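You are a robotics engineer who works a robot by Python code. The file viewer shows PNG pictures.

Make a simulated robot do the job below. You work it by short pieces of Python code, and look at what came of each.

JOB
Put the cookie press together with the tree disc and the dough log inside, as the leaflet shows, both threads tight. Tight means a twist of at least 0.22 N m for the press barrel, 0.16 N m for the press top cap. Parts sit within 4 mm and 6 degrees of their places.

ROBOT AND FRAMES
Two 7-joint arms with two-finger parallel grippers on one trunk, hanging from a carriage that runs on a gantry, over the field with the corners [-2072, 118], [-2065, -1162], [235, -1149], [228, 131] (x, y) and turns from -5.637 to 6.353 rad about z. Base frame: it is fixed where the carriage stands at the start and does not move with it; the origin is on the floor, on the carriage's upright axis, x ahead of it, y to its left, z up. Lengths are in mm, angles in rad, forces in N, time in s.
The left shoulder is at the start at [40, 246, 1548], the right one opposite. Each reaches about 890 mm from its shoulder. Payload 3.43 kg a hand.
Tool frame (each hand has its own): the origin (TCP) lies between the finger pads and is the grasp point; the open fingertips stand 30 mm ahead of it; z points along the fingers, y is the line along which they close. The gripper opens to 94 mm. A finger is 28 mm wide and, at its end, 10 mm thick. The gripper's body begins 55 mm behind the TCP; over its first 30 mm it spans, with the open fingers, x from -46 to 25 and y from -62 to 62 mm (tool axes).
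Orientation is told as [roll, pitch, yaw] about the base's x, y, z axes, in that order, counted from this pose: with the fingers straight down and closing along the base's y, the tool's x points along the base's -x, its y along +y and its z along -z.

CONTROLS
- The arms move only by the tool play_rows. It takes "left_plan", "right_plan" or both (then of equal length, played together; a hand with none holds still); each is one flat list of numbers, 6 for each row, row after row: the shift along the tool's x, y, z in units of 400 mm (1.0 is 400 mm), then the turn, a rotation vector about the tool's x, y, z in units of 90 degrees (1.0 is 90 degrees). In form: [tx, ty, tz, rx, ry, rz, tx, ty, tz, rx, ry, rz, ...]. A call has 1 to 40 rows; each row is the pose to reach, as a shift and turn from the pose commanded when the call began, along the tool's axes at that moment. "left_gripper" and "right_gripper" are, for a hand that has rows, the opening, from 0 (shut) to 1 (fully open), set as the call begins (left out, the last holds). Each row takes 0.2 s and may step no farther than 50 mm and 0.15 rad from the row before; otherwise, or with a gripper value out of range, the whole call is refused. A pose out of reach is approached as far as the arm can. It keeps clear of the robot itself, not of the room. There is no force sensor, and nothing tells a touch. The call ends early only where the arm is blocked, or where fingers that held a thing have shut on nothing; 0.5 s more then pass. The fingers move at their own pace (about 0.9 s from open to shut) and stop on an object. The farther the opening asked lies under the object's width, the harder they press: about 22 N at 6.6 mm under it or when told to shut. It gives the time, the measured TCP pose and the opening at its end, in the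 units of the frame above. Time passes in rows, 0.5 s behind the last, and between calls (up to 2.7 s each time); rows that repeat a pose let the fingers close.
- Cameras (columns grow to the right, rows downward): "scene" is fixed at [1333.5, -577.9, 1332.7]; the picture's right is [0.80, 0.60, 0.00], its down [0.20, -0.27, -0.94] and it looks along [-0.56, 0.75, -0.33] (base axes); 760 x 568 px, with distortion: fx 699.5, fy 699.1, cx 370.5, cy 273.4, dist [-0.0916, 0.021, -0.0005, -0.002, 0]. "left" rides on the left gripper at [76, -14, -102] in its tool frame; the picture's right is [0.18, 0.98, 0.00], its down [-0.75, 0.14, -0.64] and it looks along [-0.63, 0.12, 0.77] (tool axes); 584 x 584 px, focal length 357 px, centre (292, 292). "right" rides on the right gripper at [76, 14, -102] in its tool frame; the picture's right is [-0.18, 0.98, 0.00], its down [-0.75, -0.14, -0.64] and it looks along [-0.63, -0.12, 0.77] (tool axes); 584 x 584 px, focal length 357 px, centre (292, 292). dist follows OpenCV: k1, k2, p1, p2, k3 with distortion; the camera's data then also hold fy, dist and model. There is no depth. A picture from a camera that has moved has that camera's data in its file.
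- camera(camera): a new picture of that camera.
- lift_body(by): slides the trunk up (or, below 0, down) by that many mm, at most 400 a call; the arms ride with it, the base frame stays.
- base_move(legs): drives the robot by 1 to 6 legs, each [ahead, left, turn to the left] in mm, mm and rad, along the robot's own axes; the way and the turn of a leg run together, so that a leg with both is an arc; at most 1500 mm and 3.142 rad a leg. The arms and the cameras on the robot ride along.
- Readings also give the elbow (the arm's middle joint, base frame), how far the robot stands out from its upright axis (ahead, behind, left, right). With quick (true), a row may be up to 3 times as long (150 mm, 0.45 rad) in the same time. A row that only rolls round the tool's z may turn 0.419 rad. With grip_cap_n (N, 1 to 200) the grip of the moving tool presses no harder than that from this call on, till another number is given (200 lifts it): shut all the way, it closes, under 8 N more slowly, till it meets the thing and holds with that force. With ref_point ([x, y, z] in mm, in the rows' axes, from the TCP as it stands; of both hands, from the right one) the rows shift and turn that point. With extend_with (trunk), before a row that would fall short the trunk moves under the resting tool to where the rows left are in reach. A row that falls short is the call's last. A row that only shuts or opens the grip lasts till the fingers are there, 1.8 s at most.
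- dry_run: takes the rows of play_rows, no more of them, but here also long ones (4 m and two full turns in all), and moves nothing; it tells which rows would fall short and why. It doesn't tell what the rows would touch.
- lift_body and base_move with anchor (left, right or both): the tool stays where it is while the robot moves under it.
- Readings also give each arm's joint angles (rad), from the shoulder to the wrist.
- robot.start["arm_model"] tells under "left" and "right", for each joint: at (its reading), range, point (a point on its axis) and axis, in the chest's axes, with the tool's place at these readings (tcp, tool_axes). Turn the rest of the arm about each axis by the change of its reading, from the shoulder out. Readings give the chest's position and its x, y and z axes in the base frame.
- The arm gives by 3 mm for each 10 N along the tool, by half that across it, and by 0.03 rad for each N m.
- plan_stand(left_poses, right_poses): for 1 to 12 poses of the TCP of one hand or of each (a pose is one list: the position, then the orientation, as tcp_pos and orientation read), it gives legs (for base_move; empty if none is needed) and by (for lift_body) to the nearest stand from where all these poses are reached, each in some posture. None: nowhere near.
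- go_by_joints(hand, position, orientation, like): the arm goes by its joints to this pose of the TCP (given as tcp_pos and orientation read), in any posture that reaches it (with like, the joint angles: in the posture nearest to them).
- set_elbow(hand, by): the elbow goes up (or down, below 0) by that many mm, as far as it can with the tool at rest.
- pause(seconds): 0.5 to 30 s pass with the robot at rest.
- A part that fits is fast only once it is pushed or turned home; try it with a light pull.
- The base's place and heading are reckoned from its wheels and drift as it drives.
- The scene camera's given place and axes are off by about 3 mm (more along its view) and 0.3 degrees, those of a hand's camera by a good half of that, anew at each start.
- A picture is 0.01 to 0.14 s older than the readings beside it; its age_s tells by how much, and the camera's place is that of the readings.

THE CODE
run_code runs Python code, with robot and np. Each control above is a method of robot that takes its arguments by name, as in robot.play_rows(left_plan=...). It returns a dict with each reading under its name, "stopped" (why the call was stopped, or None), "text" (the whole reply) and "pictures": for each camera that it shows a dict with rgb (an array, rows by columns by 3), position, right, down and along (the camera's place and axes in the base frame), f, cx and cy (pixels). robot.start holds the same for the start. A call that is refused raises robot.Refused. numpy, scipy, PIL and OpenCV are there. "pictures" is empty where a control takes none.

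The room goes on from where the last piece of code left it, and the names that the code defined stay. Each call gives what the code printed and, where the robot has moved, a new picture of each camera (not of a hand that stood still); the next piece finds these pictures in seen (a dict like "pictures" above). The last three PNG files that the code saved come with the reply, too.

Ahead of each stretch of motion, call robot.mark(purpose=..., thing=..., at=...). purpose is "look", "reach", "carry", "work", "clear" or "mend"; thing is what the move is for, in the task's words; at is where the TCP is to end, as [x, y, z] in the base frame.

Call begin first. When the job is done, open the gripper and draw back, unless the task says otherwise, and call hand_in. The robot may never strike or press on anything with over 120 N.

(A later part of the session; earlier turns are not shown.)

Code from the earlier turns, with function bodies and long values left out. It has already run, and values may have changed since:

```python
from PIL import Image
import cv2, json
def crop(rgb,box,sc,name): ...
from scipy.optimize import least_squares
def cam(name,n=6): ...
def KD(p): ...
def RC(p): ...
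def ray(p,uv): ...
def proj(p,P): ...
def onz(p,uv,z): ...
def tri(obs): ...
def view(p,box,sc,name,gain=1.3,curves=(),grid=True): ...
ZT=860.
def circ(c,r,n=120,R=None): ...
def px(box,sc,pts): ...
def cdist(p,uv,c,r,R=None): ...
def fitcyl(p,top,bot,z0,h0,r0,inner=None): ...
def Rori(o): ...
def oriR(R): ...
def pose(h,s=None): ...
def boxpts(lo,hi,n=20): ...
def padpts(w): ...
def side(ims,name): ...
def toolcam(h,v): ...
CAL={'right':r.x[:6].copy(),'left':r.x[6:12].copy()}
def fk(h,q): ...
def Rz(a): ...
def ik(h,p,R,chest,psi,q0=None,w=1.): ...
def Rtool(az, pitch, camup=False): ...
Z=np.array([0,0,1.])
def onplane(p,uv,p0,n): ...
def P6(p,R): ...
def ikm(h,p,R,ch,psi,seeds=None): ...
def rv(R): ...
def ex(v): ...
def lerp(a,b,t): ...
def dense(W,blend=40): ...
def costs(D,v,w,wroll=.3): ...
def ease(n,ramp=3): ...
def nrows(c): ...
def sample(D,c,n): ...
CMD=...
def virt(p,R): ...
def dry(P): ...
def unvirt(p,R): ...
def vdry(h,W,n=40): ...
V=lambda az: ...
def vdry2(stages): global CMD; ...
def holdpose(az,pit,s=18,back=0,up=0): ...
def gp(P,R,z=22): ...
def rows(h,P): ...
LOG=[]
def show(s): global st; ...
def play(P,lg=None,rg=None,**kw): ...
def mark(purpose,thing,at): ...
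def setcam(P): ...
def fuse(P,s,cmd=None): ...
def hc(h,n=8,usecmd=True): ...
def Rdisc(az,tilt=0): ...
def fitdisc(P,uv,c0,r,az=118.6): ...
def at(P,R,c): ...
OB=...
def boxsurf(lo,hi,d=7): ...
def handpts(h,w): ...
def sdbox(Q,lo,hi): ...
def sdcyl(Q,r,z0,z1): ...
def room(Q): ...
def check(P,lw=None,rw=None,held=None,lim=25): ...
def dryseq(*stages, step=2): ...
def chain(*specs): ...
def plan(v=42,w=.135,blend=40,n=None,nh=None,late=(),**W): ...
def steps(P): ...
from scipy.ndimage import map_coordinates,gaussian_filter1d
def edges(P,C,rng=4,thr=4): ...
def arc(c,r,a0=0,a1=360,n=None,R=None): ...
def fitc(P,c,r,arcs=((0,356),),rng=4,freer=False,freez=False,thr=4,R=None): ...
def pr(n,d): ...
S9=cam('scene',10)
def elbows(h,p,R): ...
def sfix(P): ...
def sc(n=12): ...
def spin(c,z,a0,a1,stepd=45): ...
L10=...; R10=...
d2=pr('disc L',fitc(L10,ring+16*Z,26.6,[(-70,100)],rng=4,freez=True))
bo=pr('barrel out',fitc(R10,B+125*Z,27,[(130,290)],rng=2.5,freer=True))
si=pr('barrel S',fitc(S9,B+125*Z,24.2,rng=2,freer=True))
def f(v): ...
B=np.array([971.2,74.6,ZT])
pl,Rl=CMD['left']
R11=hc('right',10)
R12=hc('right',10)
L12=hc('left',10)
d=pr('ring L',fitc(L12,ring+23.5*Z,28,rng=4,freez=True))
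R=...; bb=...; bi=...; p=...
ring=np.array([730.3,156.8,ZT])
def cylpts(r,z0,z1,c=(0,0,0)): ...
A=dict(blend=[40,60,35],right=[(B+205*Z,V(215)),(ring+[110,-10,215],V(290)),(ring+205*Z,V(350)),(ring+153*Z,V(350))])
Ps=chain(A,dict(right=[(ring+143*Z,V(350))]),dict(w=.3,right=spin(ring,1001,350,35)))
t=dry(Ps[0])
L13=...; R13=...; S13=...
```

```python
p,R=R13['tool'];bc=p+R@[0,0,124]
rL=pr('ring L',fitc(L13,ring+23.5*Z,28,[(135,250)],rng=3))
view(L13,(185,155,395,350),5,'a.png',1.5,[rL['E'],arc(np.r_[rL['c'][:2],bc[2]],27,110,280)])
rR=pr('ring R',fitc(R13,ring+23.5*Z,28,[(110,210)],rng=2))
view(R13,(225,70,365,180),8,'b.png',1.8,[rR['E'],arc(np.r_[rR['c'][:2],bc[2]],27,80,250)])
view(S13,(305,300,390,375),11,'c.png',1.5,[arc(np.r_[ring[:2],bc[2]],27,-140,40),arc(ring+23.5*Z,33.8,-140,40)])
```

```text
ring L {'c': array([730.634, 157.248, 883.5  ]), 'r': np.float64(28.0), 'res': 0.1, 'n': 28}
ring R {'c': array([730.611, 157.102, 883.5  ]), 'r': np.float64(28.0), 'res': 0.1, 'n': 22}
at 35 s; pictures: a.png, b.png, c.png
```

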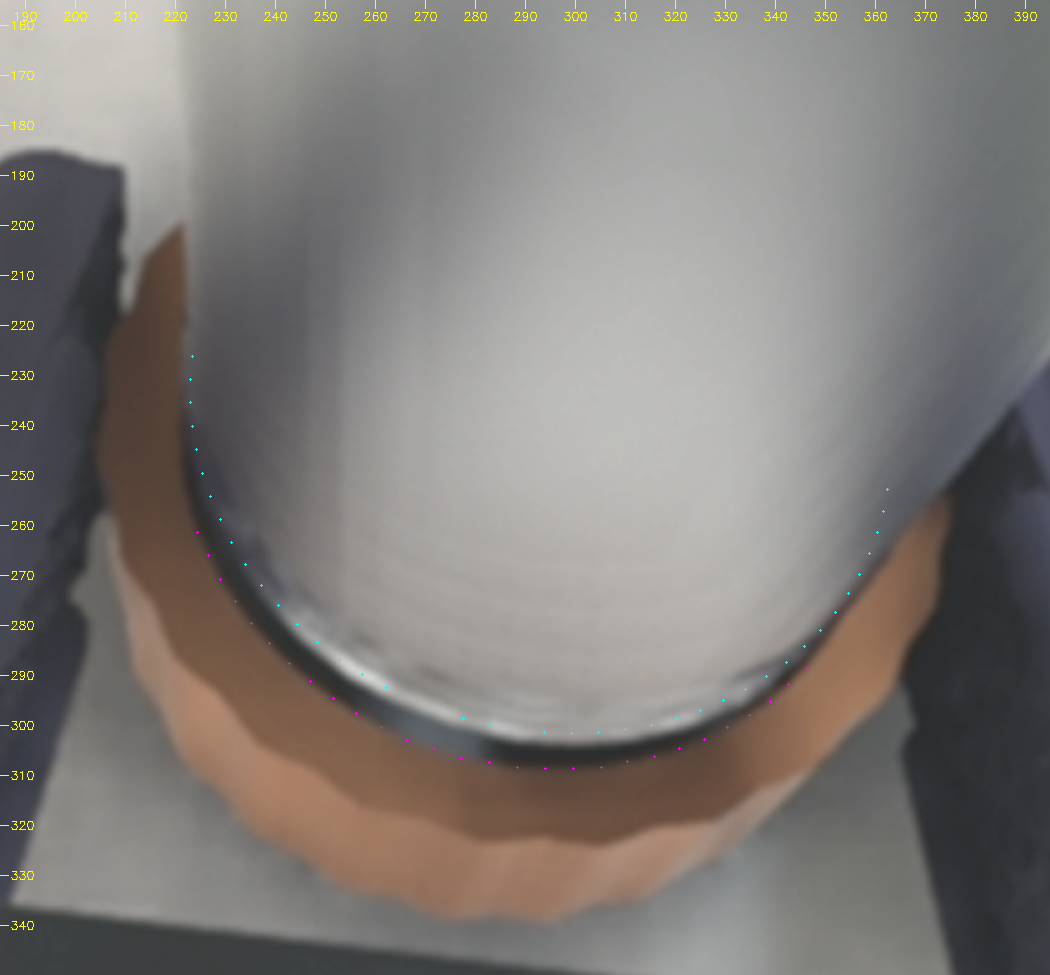

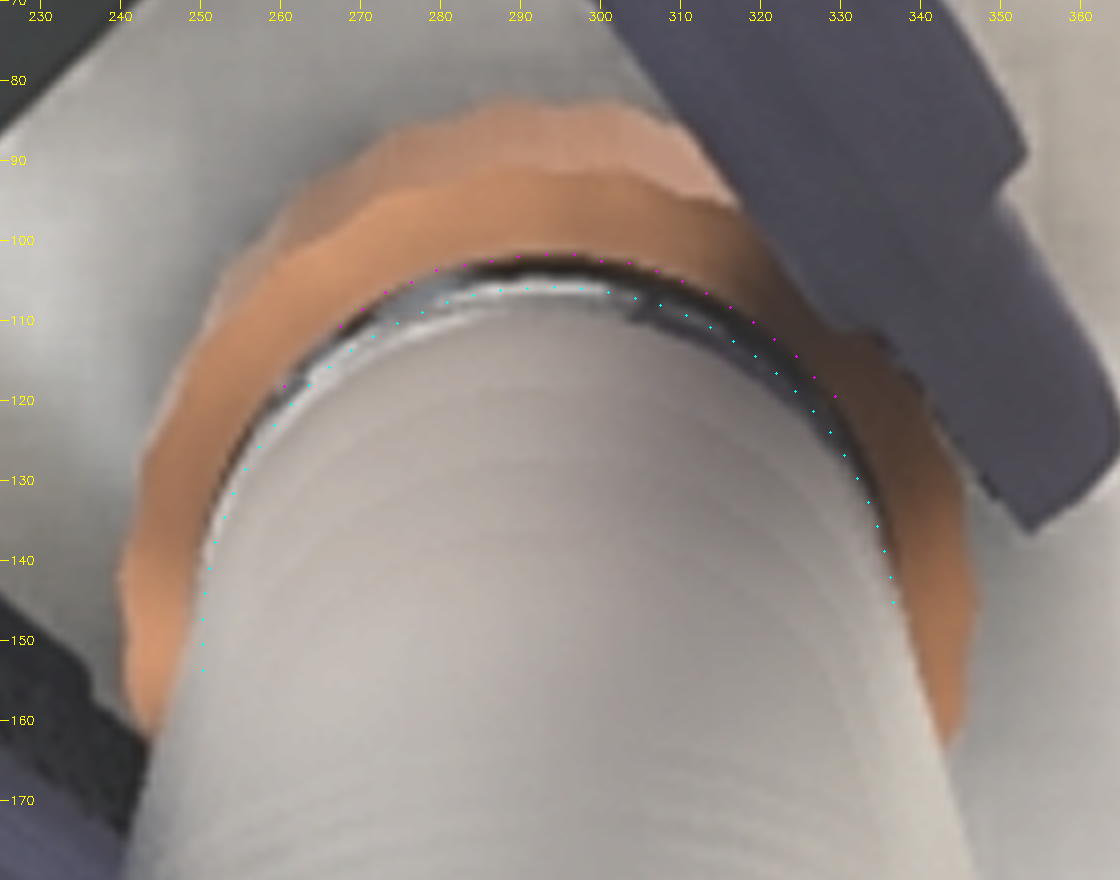

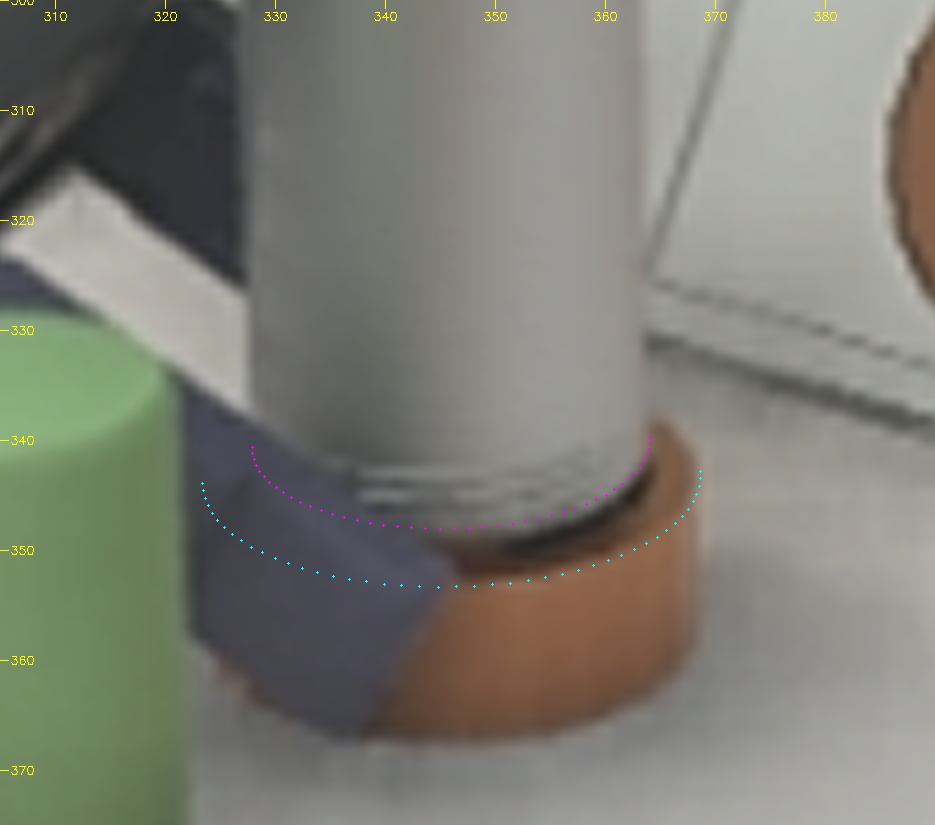

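```python
ring=np.array([730.5,156.8,ZT])
play(plan(v=5,right=[(ring+142.5*Z,V(350))]))
R14=hc('right',10,False);L14=hc('left',10);S14=sc()
def barrel_state(Q):
    p,R=Q['tool'];az=np.degrees(np.arctan2(R[1,0],R[0,0]))
    bi=fitc(Q,p,24,[(az-70,az+70),(az+130,az+230)],rng=5,freez=True);print('tool',p,'barrel top',bi['c'],'in tool',R.T@(bi['c']-p),bi['res'])
barrel_state(R13);barrel_state(R14)
view(S13,(305,240,390,375),7,'/tmp/1.bmp',1.5);view(S14,(305,240,390,375),7,'/tmp/2.bmp',1.5);side(['/tmp/1.bmp','/tmp/2.bmp'],'a.png')
view(L14,(185,155,395,350),5,'b.png',1.5)
```

```text
left [713.  151.  890.4] err [ 0.2 -0.9  0.6] [ 0.003 -0.004 -0.003] w 67.6 q [ 1.09 -0.29 -2.17  1.21  0.04 -1.02 -1.26] elb [ 344.  322. 1174.]
right [ 731.2  155.5 1005.1] err [ 0.7 -1.3  2.6] [ 0.001 -0.001 -0.   ] w 53.6 q [ 1.91  0.76 -2.27  1.9  -1.06  0.09 -2.64] elb [ 763.  -93. 1409.]
t 35.8 chest [222.4, 5.6, 1340.4]
tool [ 730.413  157.003 1012.693] barrel top [ 730.043  157.088 1012.741] in tool [ 0.379  0.02  -0.048] 0.1
tool [ 730.751  156.618 1004.837] barrel top [ 730.378  156.713 1004.808] in tool [0.385 0.028 0.028] 0.1
at 36 s; pictures: scene, right, a.png, b.png
```

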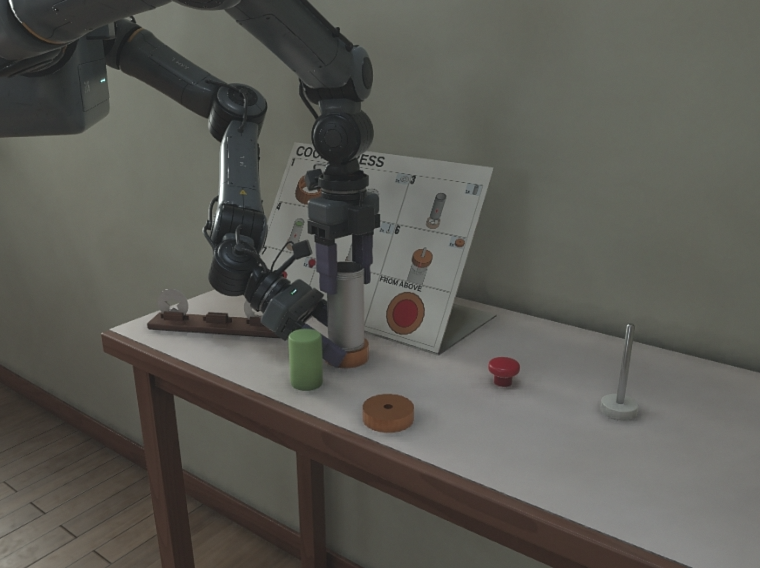

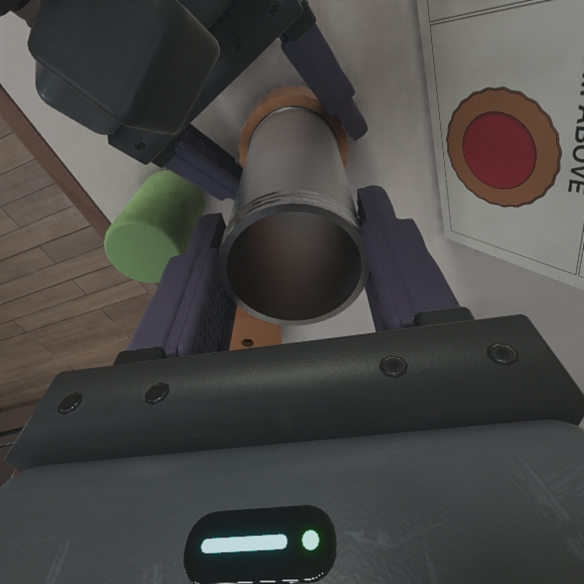

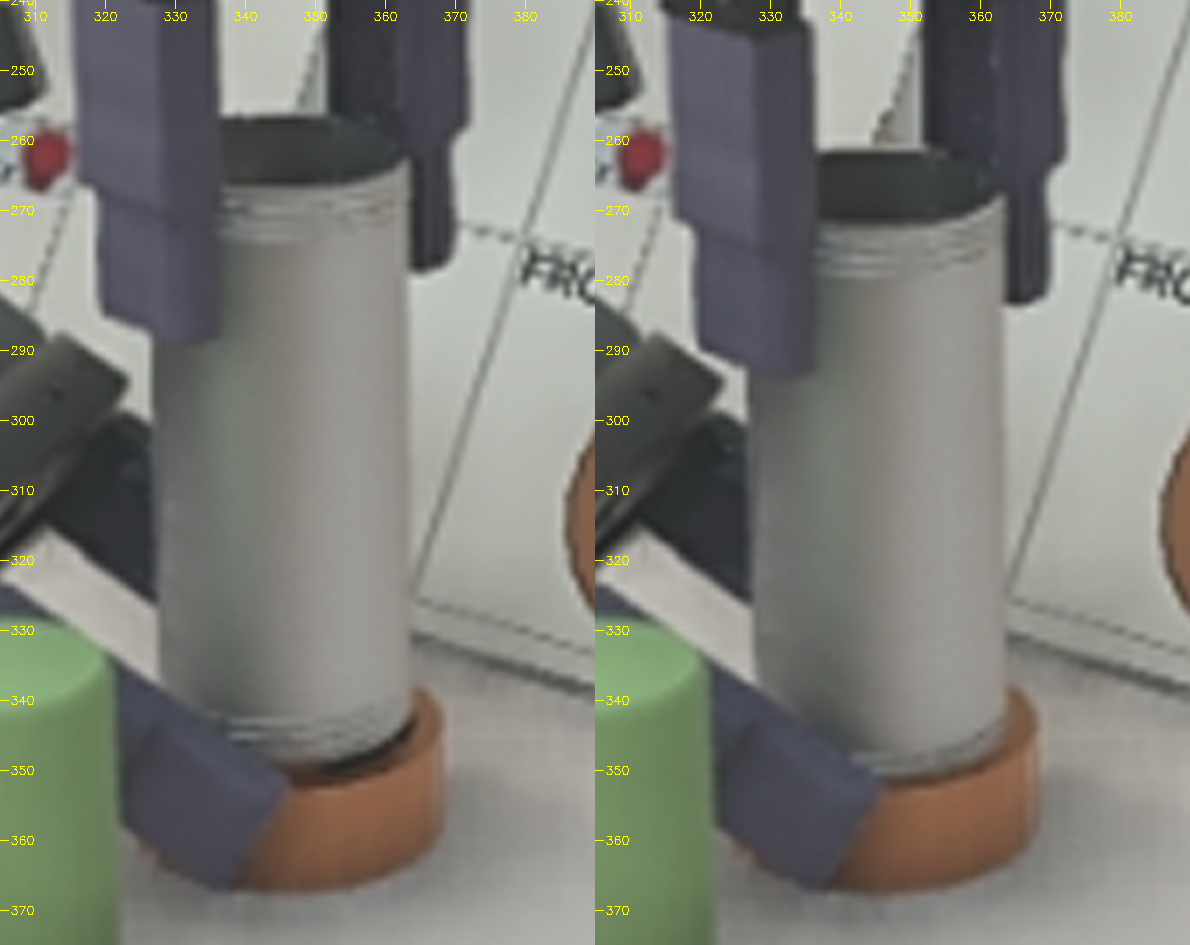

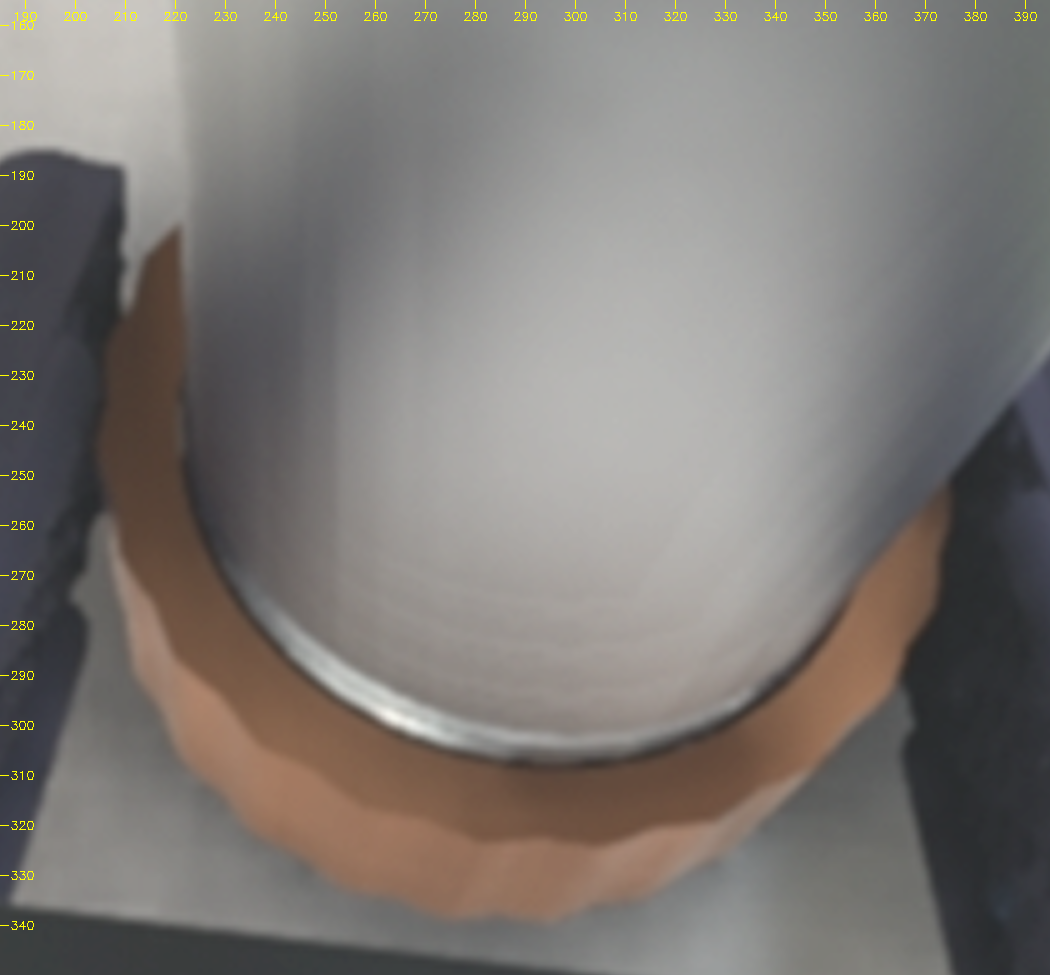

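```python
def turnplan(deg,dz=0,w=.34,to=None):
    p,R=CMD['right'];n=nrows(abs(np.radians(deg))/w);d=dz*Z if to is None else np.array(to)-p
    return {'right':[(p+s*d,R@Rz(s*np.radians(deg))) for s in ease(n)[0]]}
P=turnplan(315,-2.8);t=dry(P);print(t)
if t.startswith('every'):
    mark('work','press barrel',P['right'][-1][0])
    play(P,rg=0,grip_cap_n=13)
    R15=hc('right',10,False);L15=hc('left',10);S15=sc();barrel_state(R15)
    view(S14,(305,240,390,375),7,'/tmp/1.bmp',1.5);view(S15,(305,240,390,375),7,'/tmp/2.bmp',1.5);side(['/tmp/1.bmp','/tmp/2.bmp'],'a.png')
    view(L15,(185,155,395,350),5,'b.png',1.5)
```

```text
every row is in reach
left [713.5 151.3 890.4] err [ 0.7 -0.6  0.6] [ 0.003 -0.004 -0.   ] w 67.6 q [ 1.09 -0.29 -2.17  1.21  0.04 -1.02 -1.25] elb [ 345.  324. 1178.]
right [ 730.7  156.6 1002.6] err [ 0.2 -0.2  2.9] [-0.002  0.003  0.002] w 53.6 q [ 1.64  0.86 -1.9   1.86 -1.3  -0.03  2.77] elb [ 768. -111. 1348.]
t 40.0 chest [222.5, 5.6, 1340.4]
tool [ 730.692  157.586 1002.519] barrel top [ 730.358  157.402 1002.64 ] in tool [ 0.38   0.042 -0.119] 0.1
at 40 s; pictures: scene, right, a.png, b.png
```

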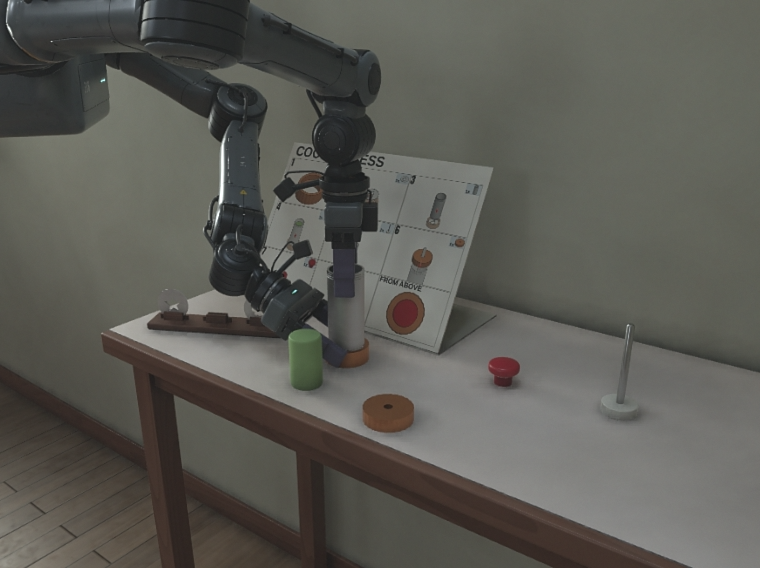

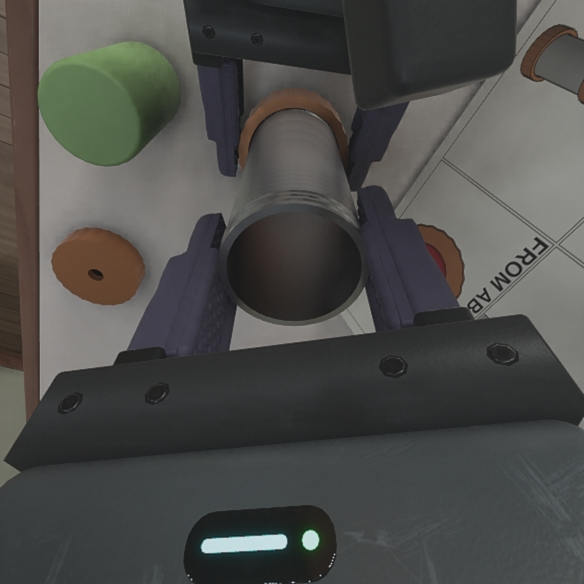

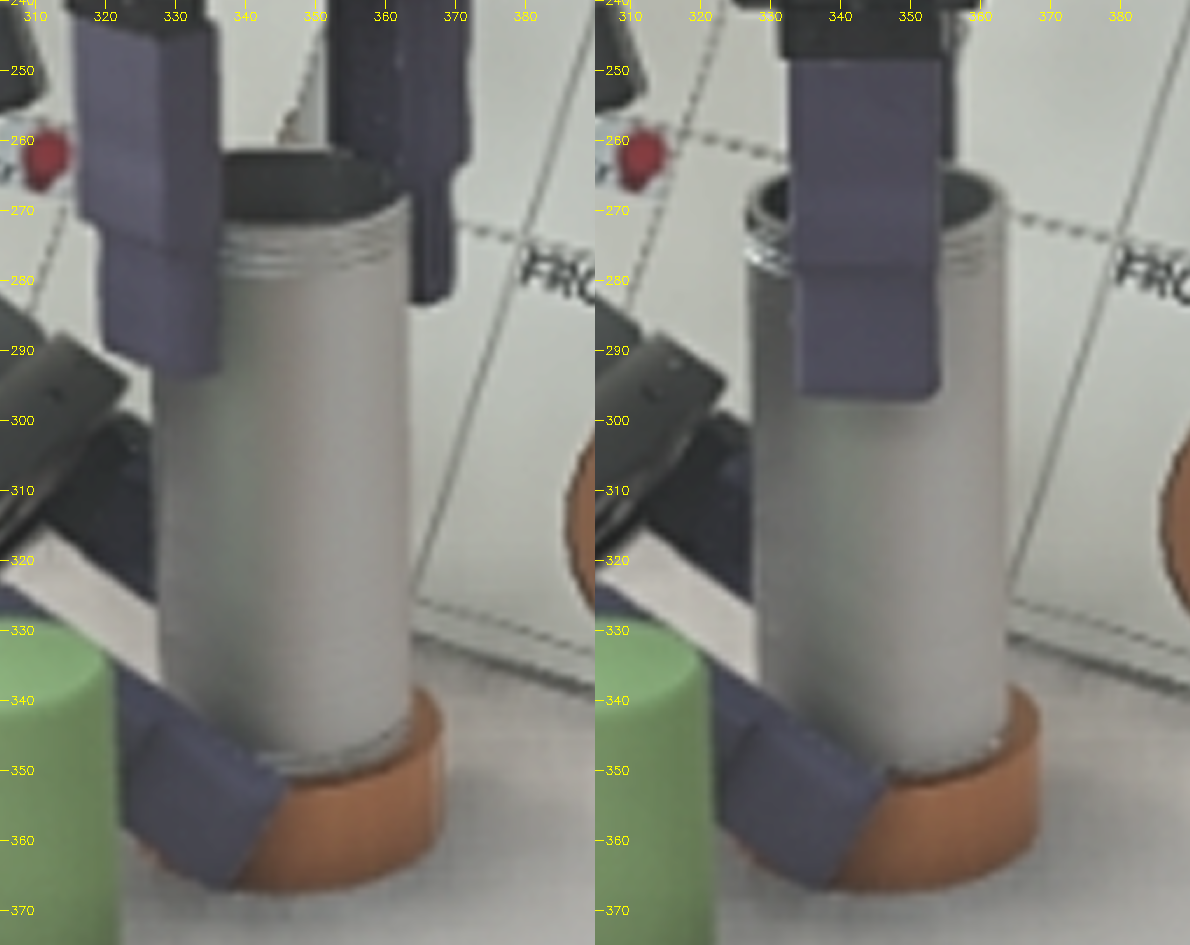

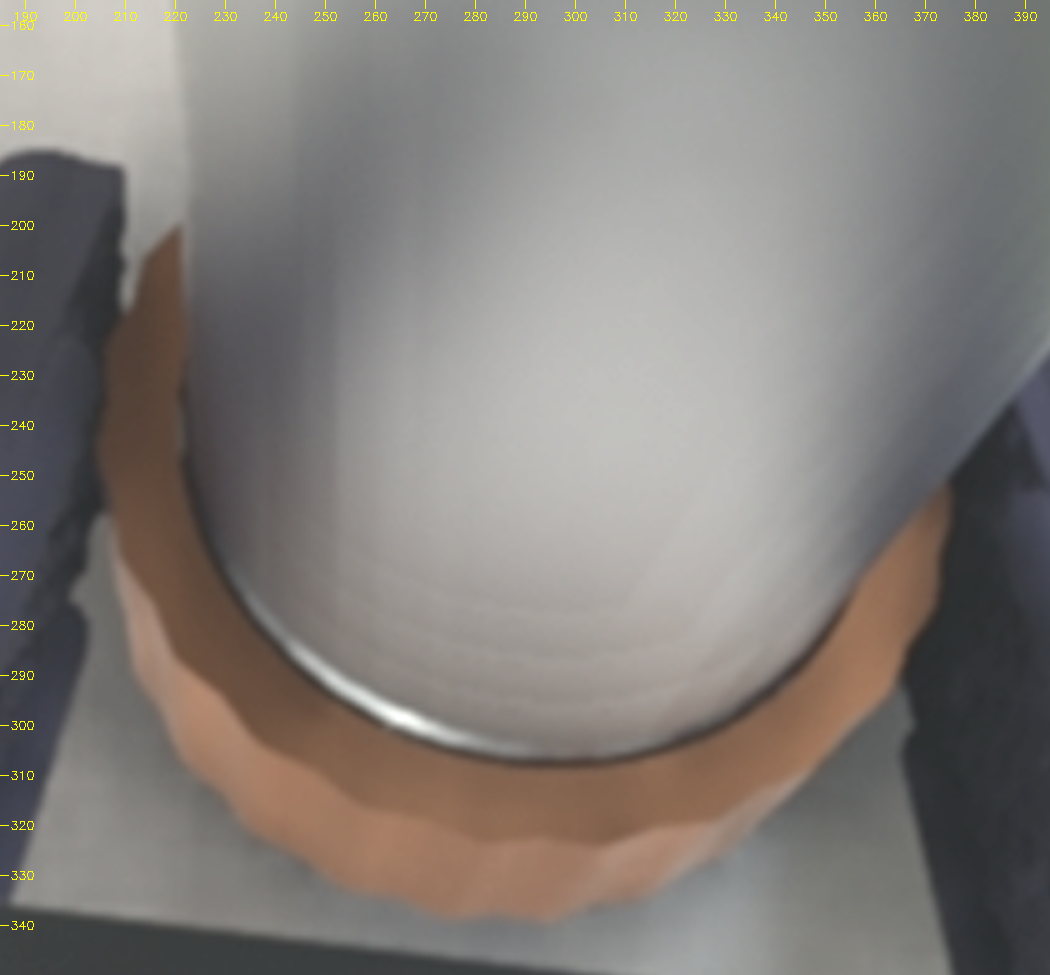

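```python
def grip(w,**kw): return play({'right':[CMD['right']]},rg=w,**kw)
mark('work','press barrel',ring+140*Z)
grip(65)
P=turnplan(-300,2.6,w=.40);print(dry(P));play(P)
R16=hc('right',10,False);barrel_state(R16)
grip(0)
play(turnplan(190,-2.2))
R17=hc('right',10,False);L17=hc('left',10);S17=sc();barrel_state(R17)
print('yaw lag',rv(R17['tool'][1]@CMD['right'][1].T))
view(L17,(185,155,395,350),5,'b.png',1.5)
```

```text
left [713.2 151.2 890.3] err [ 0.4 -0.7  0.5] [ 0.004 -0.006 -0.001] w 67.6 q [ 1.09 -0.29 -2.17  1.21  0.04 -1.02 -1.25] elb [ 345.  324. 1178.]
right [ 731.3  157.3 1000.8] err [0.8 0.5 1.1] [-0.002  0.003  0.002] w 64.6 q [ 1.64  0.86 -1.9   1.85 -1.3  -0.03  2.77] elb [ 769. -112. 1347.]
t 40.7 chest [222.4, 5.7, 1340.3]
every row is in reach
left [713.1 151.2 890.3] err [ 0.3 -0.7  0.5] [ 0.003 -0.006 -0.001] w 67.6 q [ 1.09 -0.29 -2.17  1.2   0.04 -1.02 -1.25] elb [ 343.  320. 1175.]
right [ 730.6  156.3 1002.9] err [ 0.1 -0.5  0.6] [ 0.005 -0.004 -0.001] w 64.6 q [ 1.86  0.79 -2.21  1.89 -1.1   0.06 -2.4 ] elb [ 763.  -97. 1398.]
t 44.3 chest [222.7, 6.1, 1340.9]
tool [ 730.578  157.04  1003.737] barrel top [ 729.407  157.405 1003.171] in tool [ 1.216 -0.168  0.562] 0.1
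left [713.1 151.2 890.3] err [ 0.3 -0.7  0.5] [ 0.004 -0.006 -0.001] w 67.6 q [ 1.09 -0.29 -2.17  1.2   0.04 -1.02 -1.25] elb [ 343.  320. 1175.]
right [ 730.3  156.  1002.8] err [-0.2 -0.8  0.5] [ 0.001 -0.     0.002] w 53.8 q [ 1.86  0.79 -2.21  1.89 -1.1   0.06 -2.4 ] elb [ 763.  -97. 1398.]
t 45.2 chest [222.7, 6.0, 1340.9]
left [713.5 151.2 890.5] err [ 0.7 -0.7  0.7] [ 0.005 -0.005 -0.003] w 67.6 q [ 1.09 -0.29 -2.17  1.2   0.04 -1.02 -1.25] elb [ 343.  322. 1180.]
right [ 730.2  157.5 1001.1] err [-0.3  0.7  1. ] [-0.004  0.003 -0.007] w 53.8 q [ 1.66  0.86 -1.92  1.86 -1.28 -0.02  0.86] elb [ 770. -114. 1354.]
t 48.0 chest [222.5, 5.7, 1340.2]
tool [ 729.865  157.763 1002.054] barrel top [ 730.768  156.956 1001.947] in tool [1.204 0.135 0.108] 0.11
yaw lag [-0.004  0.002 -0.007]
at 48 s; pictures: scene, right, b.png
```

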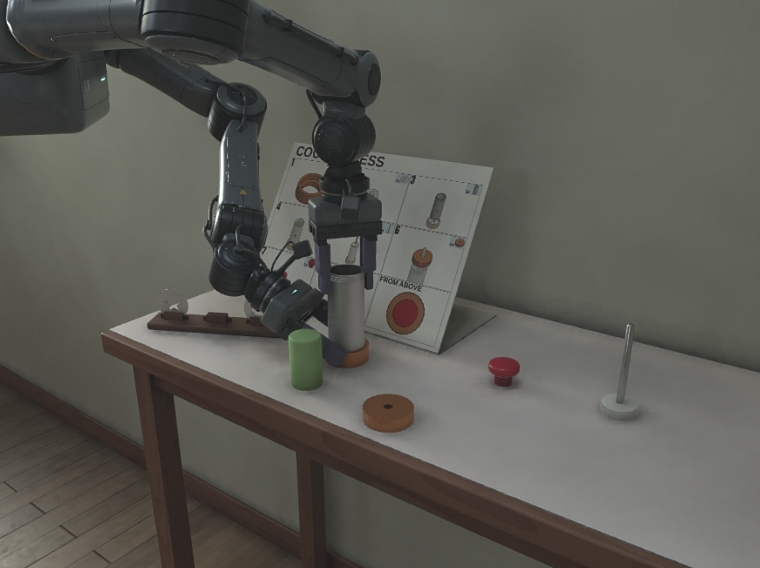

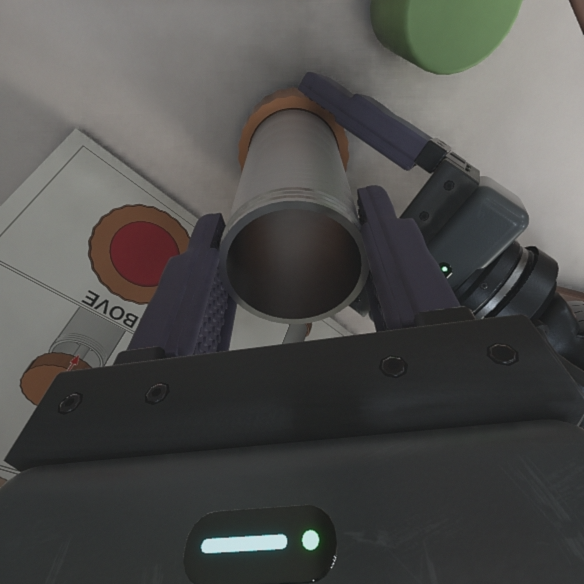

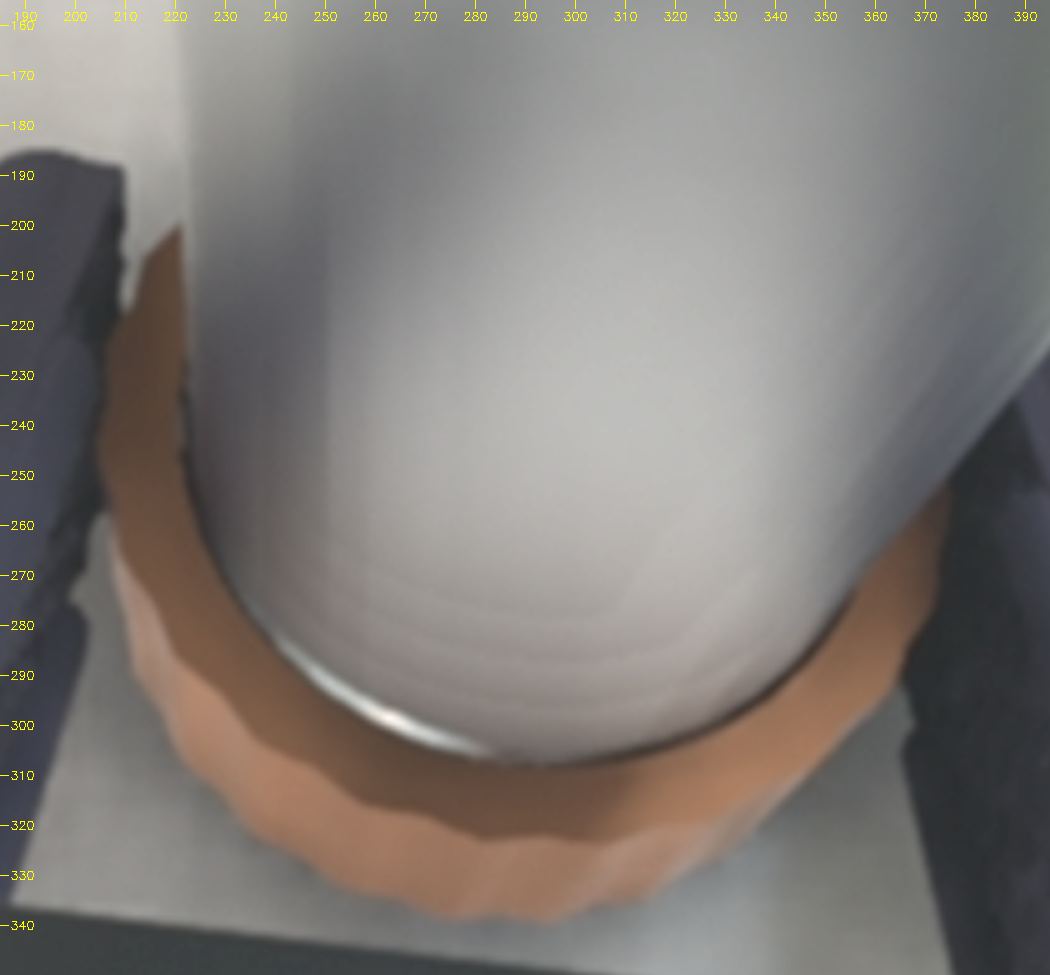

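```python
def topz(S,arcs,z0,r=24):
    E=np.vstack([edges(S,arc(np.r_[ring[:2],z0],r,*a),2) for a in arcs]);rt=S['right']
    s=least_squares(lambda v:cdist(S,E,np.r_[ring[:2],v[0]]+rt*v[1],r),[z0,0],loss='cauchy',f_scale=.3);return s.x
print(topz(S13,[(-70,10),(70,145)],1012.5),topz(S14,[(-70,10),(70,145)],1005),topz(S15,[(-5,80),(190,250)],1002.5),topz(S17,[(-90,10),(70,170)],1001.5))
view(R16,(215,170,375,335),4,'/tmp/1.bmp',2.2);view(R17,(215,170,375,335),4,'/tmp/2.bmp',2.2);side(['/tmp/1.bmp','/tmp/2.bmp'],'a.png')
def unwrap(Q,c,rad=27,z0=0,z1=70):
    tc=toolcam('right',CAL['right']);a=np.radians(np.arange(-55,75,.15));z=np.arange(z0,z1,.25)
    A_,Z_=np.meshgrid(a,z);uv=proj(tc,np.c_[c[0]+rad*np.cos(A_.ravel()),c[1]+rad*np.sin(A_.ravel()),c[2]+Z_.ravel()])
    g=map_coordinates(Q['rgb'].astype(float).mean(2),[uv[:,1],uv[:,0]],order=3).reshape(A_.shape)
    g=g/cv2.GaussianBlur(g,(0,0),12);return np.clip(128+(g-1)*1800,0,255).astype(np.uint8)
Image.fromarray(np.vstack([unwrap(R14,[.38,0,0]),unwrap(R15,[.38,0,-.12]),unwrap(R16,[1.2,-.17,.56]),unwrap(R17,[1.2,.13,.1])])).save('b.png')
for c,s in LOG[-6:]:print(s['right_joint angles'],s['right_orientation'],oriR(c['right'][1]))
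```

```text
[1012.877    2.907] [1004.683    1.645] [1002.895    0.528] [1001.024    1.24 ]
[1.911, 0.764, -2.274, 1.901, -1.059, 0.086, -2.641] [0.001, -0.001, -0.175] [ 0.     0.    -0.175]
[1.641, 0.86, -1.895, 1.857, -1.3, -0.028, 2.77] [0.0, 0.004, 0.613] [0.    0.    0.611]
[1.637, 0.859, -1.897, 1.854, -1.297, -0.03, 2.768] [0.0, 0.004, 0.613] [0.    0.    0.611]
[1.859, 0.791, -2.208, 1.892, -1.101, 0.056, -2.4] [0.006, -0.002, -0.437] [ 0.     0.    -0.436]
[1.859, 0.791, -2.208, 1.888, -1.103, 0.063, -2.402] [0.001, 0.0, -0.434] [ 0.     0.    -0.436]
[1.656, 0.855, -1.925, 1.857, -1.278, -0.024, 0.86] [0.005, 0.0, 2.524] [0.    0.    2.531]
at 48 s; pictures: a.png, b.png
```

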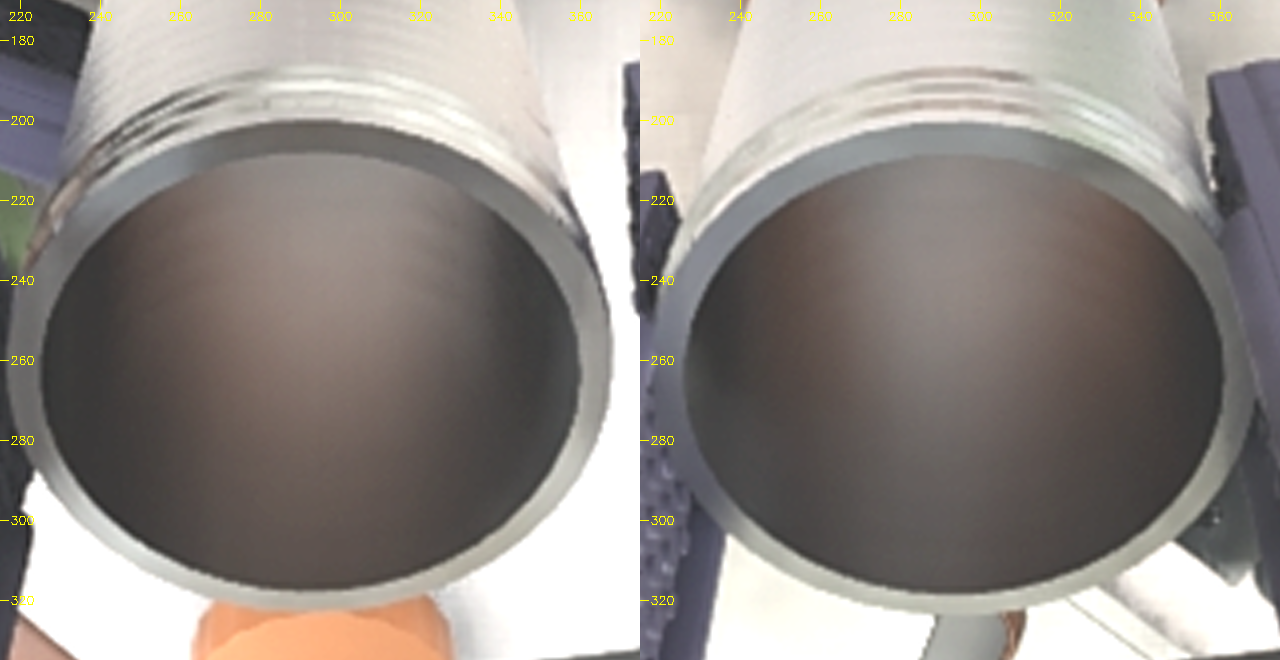

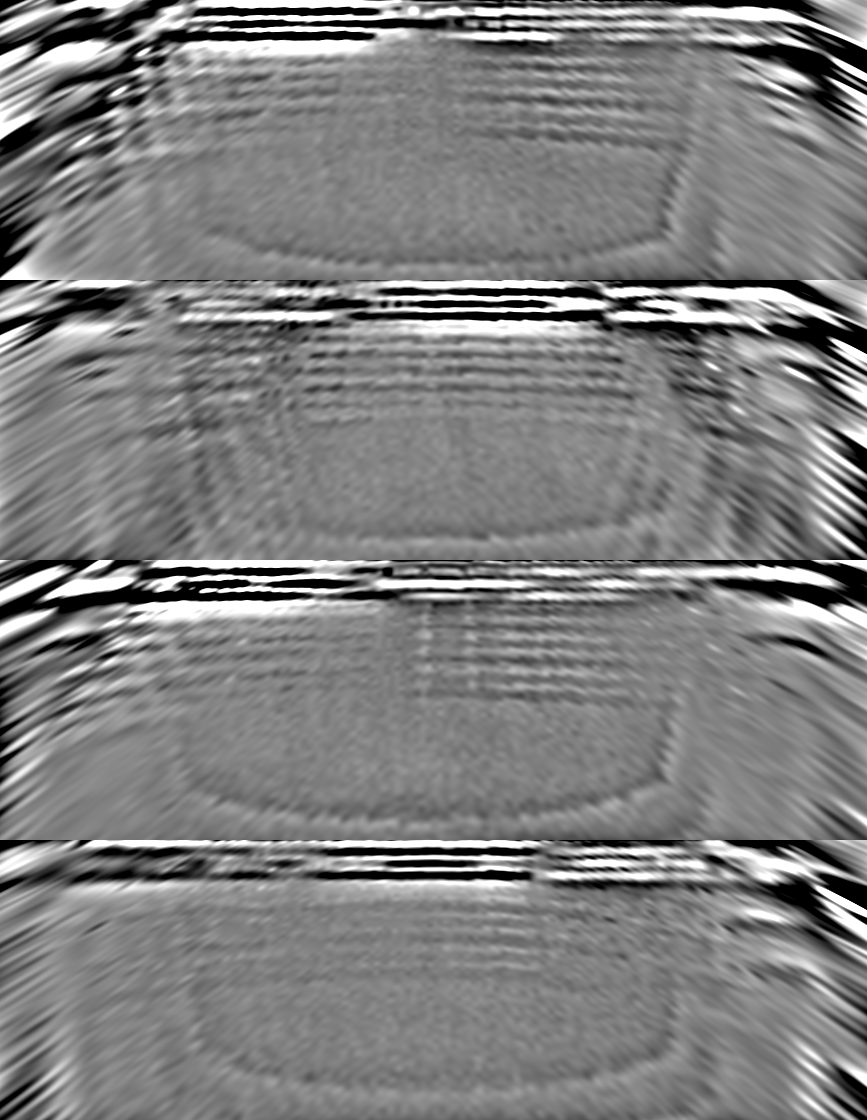

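```python
P=turnplan(75,-.4,w=.2);print(dry(P));play(P)
R18=hc('right',10,False);L18=hc('left',10);S18=sc();barrel_state(R18)
print('yaw lag',rv(R18['tool'][1]@CMD['right'][1].T))
view(L17,(185,175,395,350),3,'/tmp/1.bmp',1.7);view(L18,(185,175,395,350),3,'/tmp/2.bmp',1.7);side(['/tmp/1.bmp','/tmp/2.bmp'],'a.png')
def shift(A,B,box):
    x0,y0,x1,y1=box;f=lambda P:(lambda g:(g/cv2.GaussianBlur(g,(0,0),6)))(P['rgb'].astype(np.float32).mean(2))[y0:y1,x0:x1]
    return cv2.findTransformECC(f(A),f(B),np.eye(2,3,dtype=np.float32),cv2.MOTION_TRANSLATION)[1][:,2]
for Q in(L14,L15,L17,L18):print(shift(L13,Q,(20,20,130,150)),shift(L13,Q,(0,150,100,280)),shift(L13,Q,(225,305,350,345)))
```

```text
every row is in reach
left [713.4 151.1 890.3] err [ 0.6 -0.8  0.5] [ 0.003 -0.006 -0.003] w 67.6 q [ 1.1  -0.29 -2.18  1.2   0.04 -1.02 -1.24] elb [ 344.  320. 1179.]
right [ 730.1  157.8 1000.1] err [-0.4  1.   0.4] [-0.001  0.     0.   ] w 53.8 q [ 1.66  0.86 -1.93  1.86 -1.28 -0.03  2.17] elb [ 771. -110. 1353.]
t 50.4 chest [222.7, 6.4, 1340.3]
tool [ 730.236  157.606 1000.051] barrel top [729.86 156.75 999.69] in tool [0.933 0.061 0.363] 0.11
yaw lag [-0.002 -0.001  0.   ]
[-0.499 -0.34 ] [-0.456 -0.213] [-0.143  0.446]
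[-0.689  0.858] [-0.679  1.12 ] [-0.438  0.15 ]
[-0.982  1.684] [-0.587  1.664] [-0.682  0.18 ]
[-0.898  0.843] [-1.029  0.904] [-0.785 -0.225]
at 50 s; pictures: scene, right, a.png
```

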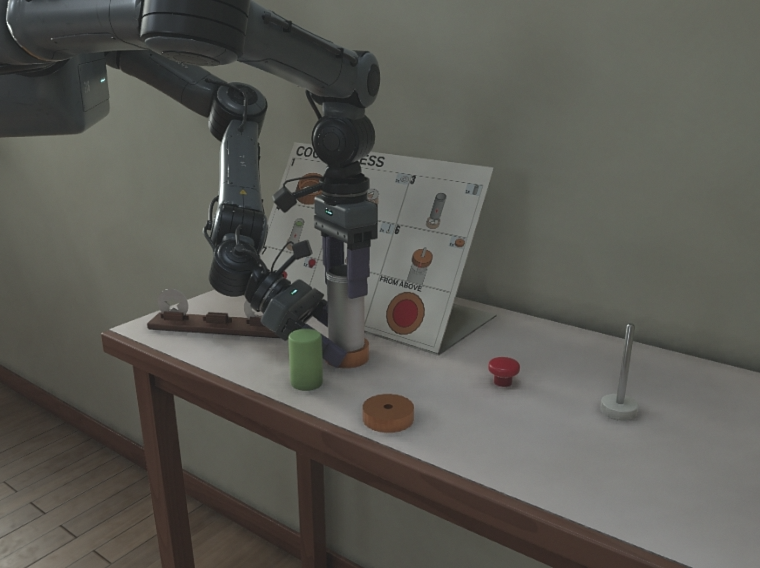

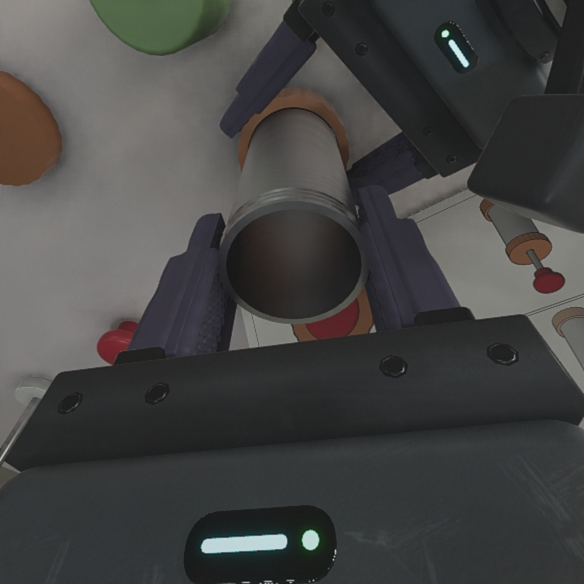

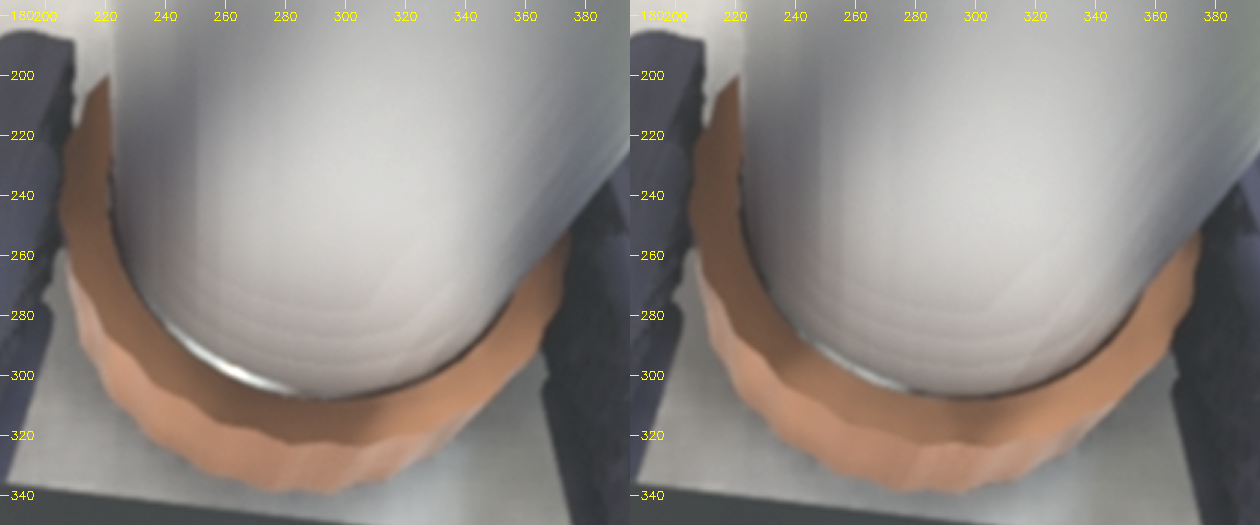

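```python
P=turnplan(35,-.1,w=.16);print(dry(P));play(P)
R19=hc('right',10,False);L19=hc('left',10);S19=sc();barrel_state(R19)
print('yaw lag',rv(R19['tool'][1]@CMD['right'][1].T))
view(L18,(185,175,395,350),3,'/tmp/1.bmp',1.7);view(L19,(185,175,395,350),3,'/tmp/2.bmp',1.7);side(['/tmp/1.bmp','/tmp/2.bmp'],'a.png')
for Q in(L18,L19):print(shift(L13,Q,(20,20,130,150)),shift(L13,Q,(0,150,100,280)),shift(L13,Q,(225,305,350,345)))
print(topz(S19,[(-5,80),(190,250)],1000.5))
view(S15,(315,250,375,300),10,'/tmp/1.bmp',1.5);view(S19,(315,250,375,300),10,'/tmp/2.bmp',1.5);side(['/tmp/1.bmp','/tmp/2.bmp'],'b.png')
```

```text
every row is in reach
left [713.3 150.9 890.5] err [ 0.5 -1.   0.7] [ 0.007 -0.004 -0.003] w 67.6 q [ 1.1  -0.29 -2.17  1.21  0.03 -1.02 -1.24] elb [ 344.  320. 1179.]
right [ 730.8  156.9 1000.9] err [0.3 0.1 1.3] [ 0.004  0.004 -0.006] w 53.8 q [ 1.62  0.87 -1.87  1.86 -1.31 -0.04  2.76] elb [ 770. -117. 1344.]
t 51.9 chest [222.6, 6.4, 1340.0]
tool [ 730.682  157.074 1001.093] barrel top [ 729.85   156.612 1000.763] in tool [0.947 0.093 0.332] 0.1
yaw lag [ 0.003  0.004 -0.005]
[-0.898  0.843] [-1.029  0.904] [-0.785 -0.225]
[-1.348  1.258] [-0.691  1.309] [-0.195 -0.26 ]
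[1000.253   -0.018]
at 52 s; pictures: scene, right, a.png, b.png
```

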